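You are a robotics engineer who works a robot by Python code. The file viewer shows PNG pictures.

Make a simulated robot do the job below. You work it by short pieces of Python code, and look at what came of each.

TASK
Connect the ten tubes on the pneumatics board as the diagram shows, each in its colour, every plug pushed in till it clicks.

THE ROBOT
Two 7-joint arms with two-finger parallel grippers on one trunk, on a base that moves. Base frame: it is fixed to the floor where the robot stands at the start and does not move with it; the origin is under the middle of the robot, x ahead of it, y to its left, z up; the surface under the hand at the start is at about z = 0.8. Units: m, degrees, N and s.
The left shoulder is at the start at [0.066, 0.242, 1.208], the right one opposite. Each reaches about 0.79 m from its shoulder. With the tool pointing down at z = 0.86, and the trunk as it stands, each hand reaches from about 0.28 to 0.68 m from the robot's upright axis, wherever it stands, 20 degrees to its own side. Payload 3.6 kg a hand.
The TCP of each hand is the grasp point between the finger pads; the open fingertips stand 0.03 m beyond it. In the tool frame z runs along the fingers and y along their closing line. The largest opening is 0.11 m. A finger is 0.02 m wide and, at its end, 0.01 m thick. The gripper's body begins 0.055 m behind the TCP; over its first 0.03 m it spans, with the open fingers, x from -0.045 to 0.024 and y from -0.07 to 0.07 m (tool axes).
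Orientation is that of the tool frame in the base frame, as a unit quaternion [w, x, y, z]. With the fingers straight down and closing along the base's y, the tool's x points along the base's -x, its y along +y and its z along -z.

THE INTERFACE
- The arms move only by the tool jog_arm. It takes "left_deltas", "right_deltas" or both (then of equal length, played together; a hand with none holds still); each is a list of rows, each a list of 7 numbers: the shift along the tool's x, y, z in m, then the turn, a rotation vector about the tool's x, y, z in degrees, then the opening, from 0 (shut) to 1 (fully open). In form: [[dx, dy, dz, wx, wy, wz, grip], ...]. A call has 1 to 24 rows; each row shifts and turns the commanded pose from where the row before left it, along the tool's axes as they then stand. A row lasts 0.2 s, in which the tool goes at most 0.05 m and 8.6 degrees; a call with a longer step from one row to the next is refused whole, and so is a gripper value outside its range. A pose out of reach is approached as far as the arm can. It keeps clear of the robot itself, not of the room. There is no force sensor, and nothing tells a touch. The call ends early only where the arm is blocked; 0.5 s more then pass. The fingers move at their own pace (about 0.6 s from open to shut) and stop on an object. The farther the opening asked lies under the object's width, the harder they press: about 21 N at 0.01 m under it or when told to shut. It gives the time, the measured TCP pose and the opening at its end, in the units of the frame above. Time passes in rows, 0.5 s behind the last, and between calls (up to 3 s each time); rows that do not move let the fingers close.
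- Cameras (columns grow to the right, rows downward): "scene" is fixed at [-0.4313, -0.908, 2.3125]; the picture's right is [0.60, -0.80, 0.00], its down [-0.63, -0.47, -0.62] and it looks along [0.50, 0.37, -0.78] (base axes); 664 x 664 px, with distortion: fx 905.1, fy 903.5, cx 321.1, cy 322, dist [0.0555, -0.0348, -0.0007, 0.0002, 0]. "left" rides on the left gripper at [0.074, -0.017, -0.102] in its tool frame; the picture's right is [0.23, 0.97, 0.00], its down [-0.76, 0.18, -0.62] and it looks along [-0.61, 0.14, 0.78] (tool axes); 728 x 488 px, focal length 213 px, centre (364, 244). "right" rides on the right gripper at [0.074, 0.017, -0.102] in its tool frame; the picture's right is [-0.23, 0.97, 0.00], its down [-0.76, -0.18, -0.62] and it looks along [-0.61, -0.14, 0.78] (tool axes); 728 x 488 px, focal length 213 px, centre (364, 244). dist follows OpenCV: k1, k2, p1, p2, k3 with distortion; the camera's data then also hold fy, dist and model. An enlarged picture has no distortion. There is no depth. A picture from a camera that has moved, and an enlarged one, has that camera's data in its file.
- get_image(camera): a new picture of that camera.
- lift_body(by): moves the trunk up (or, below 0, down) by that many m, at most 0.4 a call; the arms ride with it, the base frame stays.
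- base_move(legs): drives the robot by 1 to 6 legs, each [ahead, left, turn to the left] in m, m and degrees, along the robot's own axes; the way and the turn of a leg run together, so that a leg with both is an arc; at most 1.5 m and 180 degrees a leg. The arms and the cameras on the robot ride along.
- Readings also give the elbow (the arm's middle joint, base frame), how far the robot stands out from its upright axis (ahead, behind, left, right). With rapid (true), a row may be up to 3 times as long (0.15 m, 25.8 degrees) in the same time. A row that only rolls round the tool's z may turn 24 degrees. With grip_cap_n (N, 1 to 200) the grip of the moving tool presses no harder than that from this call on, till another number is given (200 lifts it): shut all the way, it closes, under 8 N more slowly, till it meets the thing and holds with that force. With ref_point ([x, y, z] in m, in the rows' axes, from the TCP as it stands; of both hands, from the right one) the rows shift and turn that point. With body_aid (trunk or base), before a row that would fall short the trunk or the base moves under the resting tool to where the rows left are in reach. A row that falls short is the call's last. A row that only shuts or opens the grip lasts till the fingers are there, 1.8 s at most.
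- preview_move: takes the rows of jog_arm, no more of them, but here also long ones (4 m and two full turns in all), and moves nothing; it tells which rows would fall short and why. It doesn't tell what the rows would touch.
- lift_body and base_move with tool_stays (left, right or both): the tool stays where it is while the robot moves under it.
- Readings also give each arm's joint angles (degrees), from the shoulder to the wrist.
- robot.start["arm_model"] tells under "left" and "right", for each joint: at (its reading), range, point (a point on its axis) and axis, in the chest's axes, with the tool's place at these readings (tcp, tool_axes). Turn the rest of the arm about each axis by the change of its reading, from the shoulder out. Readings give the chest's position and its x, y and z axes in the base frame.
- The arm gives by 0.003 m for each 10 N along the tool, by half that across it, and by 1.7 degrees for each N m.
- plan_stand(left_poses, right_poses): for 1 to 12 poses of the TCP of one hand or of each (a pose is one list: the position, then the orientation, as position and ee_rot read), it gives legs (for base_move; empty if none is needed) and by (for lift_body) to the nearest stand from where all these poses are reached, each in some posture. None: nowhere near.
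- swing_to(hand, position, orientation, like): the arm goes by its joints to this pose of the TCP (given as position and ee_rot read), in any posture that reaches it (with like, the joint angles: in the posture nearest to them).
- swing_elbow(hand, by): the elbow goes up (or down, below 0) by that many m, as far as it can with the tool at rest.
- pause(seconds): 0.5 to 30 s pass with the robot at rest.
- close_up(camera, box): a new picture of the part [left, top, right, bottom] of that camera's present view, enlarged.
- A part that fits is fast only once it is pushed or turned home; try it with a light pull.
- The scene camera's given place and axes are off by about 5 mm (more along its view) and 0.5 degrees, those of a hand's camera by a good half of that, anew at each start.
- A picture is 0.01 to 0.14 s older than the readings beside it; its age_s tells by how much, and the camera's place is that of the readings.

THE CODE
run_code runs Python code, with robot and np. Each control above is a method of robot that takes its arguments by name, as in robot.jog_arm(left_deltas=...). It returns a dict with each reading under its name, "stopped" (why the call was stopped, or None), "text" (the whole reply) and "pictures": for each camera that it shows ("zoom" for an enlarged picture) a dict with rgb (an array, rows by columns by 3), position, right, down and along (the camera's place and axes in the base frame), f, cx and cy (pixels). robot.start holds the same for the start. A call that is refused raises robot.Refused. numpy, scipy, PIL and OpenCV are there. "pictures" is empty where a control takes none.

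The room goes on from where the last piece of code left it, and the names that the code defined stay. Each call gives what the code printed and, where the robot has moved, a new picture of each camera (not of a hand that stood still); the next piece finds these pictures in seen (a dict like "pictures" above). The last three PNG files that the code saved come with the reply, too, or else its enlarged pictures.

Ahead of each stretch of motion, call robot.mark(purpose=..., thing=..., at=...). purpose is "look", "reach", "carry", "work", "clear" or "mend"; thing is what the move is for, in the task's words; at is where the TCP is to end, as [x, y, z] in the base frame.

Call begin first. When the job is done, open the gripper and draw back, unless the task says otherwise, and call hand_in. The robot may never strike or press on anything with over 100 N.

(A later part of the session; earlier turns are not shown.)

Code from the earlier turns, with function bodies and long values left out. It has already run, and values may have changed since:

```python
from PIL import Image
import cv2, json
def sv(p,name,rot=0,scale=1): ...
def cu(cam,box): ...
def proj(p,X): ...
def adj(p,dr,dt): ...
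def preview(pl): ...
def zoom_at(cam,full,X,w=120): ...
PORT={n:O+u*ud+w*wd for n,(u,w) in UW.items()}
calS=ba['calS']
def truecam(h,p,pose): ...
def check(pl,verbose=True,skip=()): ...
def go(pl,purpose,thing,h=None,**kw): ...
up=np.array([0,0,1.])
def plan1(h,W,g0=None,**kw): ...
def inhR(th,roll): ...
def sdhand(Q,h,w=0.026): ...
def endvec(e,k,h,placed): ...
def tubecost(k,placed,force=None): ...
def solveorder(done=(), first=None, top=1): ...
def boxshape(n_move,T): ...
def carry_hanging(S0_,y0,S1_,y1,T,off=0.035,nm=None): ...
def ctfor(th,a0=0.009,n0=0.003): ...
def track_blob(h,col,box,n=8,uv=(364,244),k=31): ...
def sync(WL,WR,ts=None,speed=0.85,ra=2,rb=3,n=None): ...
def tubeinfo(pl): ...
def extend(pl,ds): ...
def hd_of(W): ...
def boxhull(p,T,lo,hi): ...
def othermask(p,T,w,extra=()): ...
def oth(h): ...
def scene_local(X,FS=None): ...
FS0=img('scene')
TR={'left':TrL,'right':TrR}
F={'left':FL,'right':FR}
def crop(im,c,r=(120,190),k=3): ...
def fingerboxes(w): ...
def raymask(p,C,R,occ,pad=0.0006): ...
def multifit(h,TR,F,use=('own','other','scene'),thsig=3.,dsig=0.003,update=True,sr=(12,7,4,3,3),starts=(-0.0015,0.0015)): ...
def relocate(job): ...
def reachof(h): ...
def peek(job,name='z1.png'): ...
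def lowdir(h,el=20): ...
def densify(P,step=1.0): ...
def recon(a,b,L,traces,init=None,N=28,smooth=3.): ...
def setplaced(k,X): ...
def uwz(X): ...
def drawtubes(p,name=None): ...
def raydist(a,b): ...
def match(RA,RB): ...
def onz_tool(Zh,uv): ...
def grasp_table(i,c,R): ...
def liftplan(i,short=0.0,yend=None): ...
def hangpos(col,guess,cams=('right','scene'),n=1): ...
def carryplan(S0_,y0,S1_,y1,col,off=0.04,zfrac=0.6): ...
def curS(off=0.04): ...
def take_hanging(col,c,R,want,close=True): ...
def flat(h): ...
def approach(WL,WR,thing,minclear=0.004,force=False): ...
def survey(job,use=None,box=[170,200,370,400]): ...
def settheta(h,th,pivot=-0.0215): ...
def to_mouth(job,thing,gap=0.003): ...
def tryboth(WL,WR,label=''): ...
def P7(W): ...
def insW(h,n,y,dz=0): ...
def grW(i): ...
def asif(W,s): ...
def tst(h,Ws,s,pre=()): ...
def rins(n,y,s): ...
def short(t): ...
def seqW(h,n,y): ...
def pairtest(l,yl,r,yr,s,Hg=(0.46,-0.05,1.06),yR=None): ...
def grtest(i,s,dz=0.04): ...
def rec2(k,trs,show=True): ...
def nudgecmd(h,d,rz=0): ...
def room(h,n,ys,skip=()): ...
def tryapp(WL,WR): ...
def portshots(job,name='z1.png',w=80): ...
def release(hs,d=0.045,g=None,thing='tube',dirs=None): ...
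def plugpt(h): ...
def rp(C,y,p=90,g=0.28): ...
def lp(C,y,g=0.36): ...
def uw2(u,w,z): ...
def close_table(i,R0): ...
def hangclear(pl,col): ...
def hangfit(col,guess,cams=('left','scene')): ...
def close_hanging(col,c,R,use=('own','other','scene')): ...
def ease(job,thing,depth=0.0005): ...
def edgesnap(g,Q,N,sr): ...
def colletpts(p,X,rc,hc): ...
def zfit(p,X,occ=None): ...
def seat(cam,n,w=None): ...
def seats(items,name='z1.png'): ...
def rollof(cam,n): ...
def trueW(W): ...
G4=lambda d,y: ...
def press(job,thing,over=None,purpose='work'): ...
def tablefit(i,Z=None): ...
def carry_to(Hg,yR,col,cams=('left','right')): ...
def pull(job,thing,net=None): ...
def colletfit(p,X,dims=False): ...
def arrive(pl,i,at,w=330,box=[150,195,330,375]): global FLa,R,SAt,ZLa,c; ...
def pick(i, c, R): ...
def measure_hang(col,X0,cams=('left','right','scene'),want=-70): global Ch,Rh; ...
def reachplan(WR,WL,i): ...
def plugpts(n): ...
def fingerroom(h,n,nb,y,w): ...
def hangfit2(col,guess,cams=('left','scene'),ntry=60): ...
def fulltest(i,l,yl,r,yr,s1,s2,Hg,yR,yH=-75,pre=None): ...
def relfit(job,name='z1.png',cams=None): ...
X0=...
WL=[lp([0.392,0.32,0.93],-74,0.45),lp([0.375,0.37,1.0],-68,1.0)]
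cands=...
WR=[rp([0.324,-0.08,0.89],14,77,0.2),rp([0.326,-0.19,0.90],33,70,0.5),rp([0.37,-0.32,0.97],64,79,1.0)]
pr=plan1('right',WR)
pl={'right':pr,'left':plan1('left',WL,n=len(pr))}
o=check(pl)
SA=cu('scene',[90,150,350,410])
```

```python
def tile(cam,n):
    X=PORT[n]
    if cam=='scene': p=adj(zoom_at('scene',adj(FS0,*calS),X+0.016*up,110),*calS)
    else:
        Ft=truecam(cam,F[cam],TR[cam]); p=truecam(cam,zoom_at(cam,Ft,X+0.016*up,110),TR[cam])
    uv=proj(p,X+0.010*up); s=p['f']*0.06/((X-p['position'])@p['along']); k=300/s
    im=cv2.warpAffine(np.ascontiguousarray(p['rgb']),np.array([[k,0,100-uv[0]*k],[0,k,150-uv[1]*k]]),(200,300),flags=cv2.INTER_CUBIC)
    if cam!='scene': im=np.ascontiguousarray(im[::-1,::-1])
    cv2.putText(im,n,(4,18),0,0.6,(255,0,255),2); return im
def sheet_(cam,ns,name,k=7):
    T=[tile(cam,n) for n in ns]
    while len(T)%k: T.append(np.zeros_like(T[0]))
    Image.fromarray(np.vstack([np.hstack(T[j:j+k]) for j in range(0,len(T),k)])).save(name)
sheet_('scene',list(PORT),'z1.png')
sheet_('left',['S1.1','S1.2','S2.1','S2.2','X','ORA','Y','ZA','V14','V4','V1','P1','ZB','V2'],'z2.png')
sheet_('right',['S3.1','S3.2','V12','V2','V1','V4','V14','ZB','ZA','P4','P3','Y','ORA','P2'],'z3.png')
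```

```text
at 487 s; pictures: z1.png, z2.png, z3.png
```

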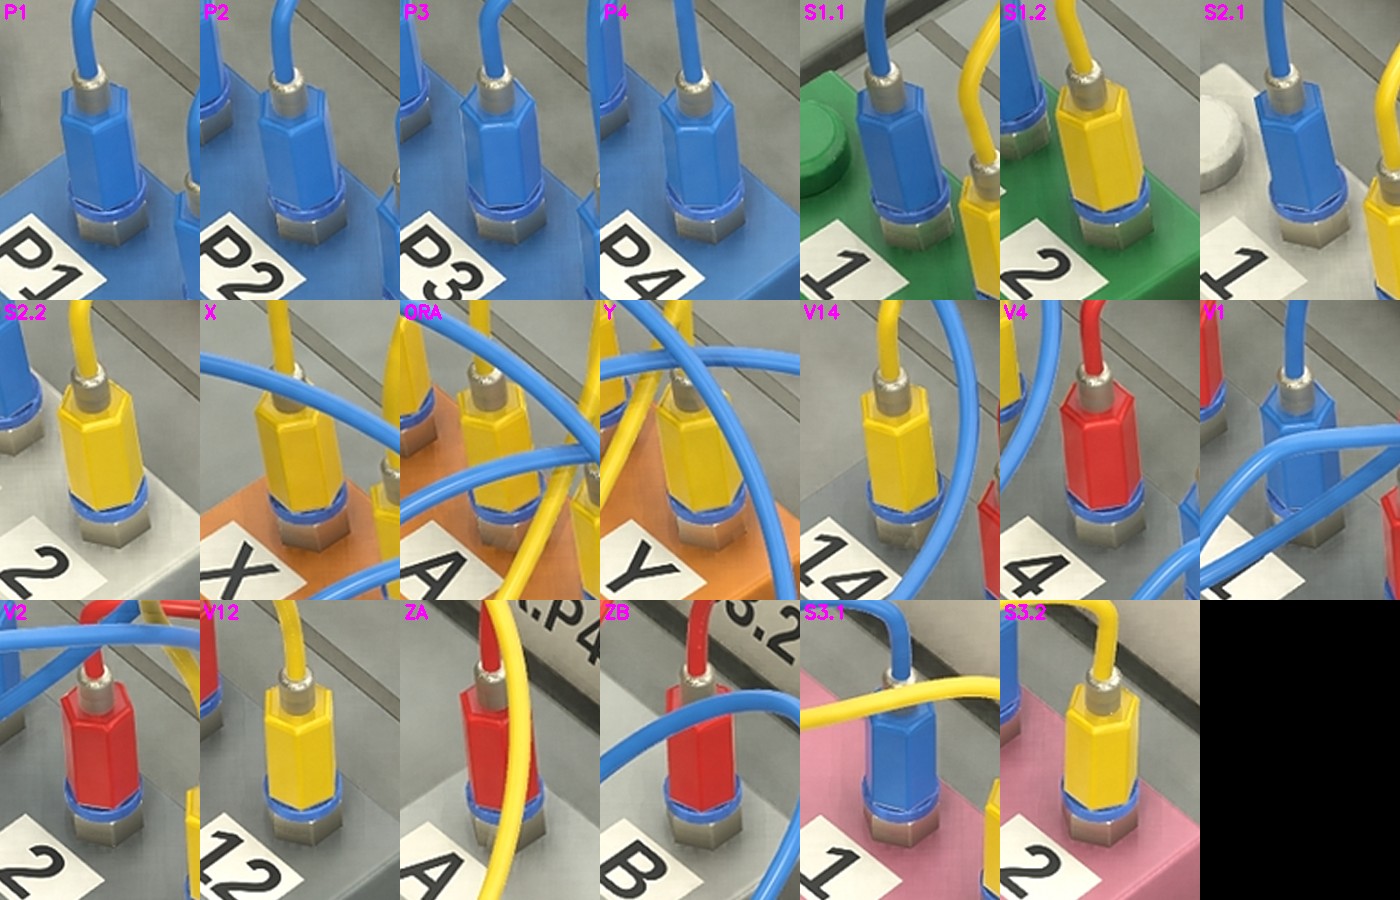

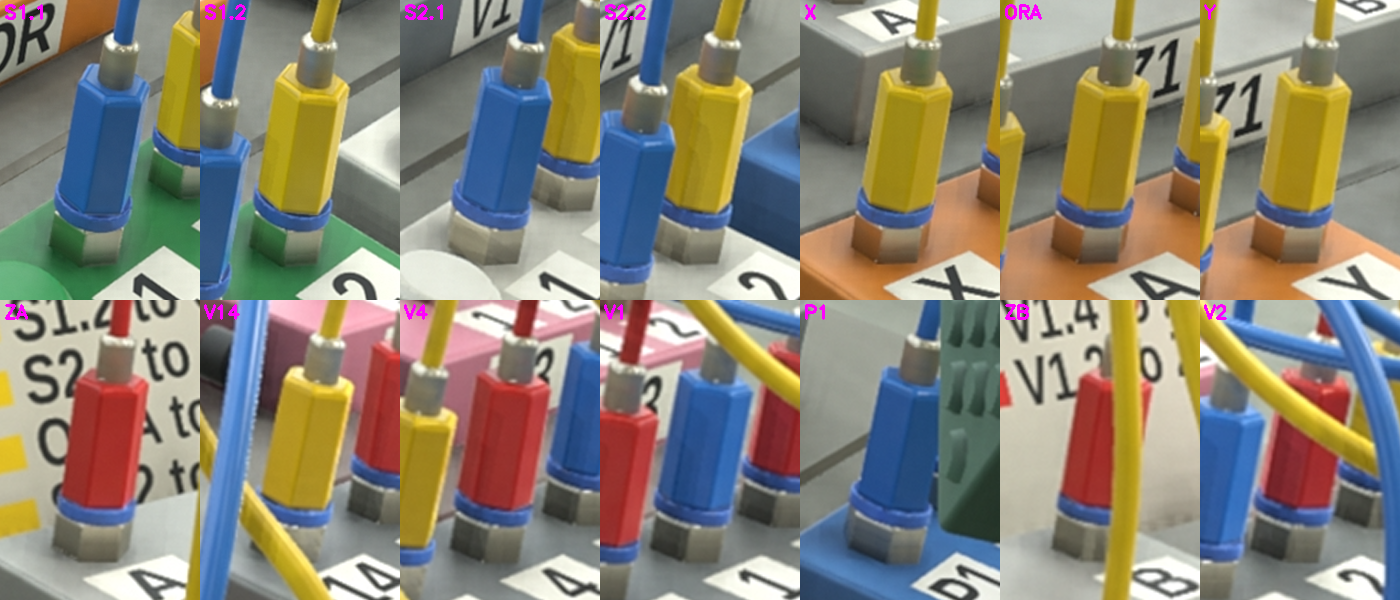

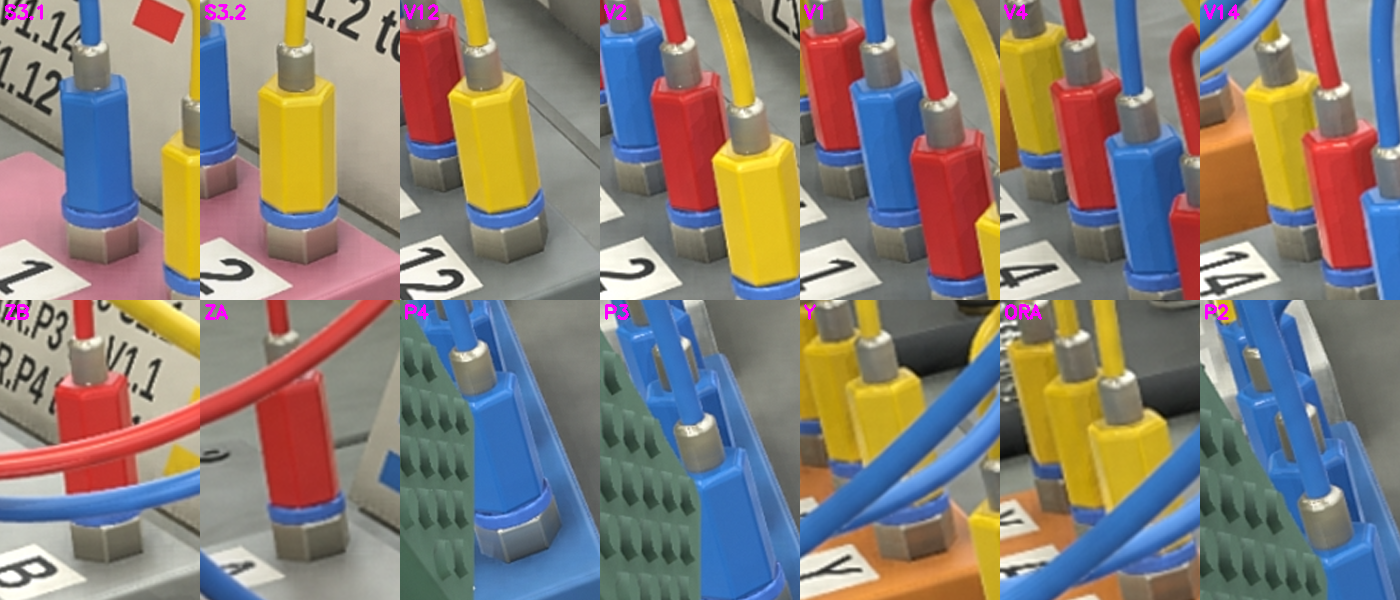

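Request:
hand_in()

```text
Handed in.
```

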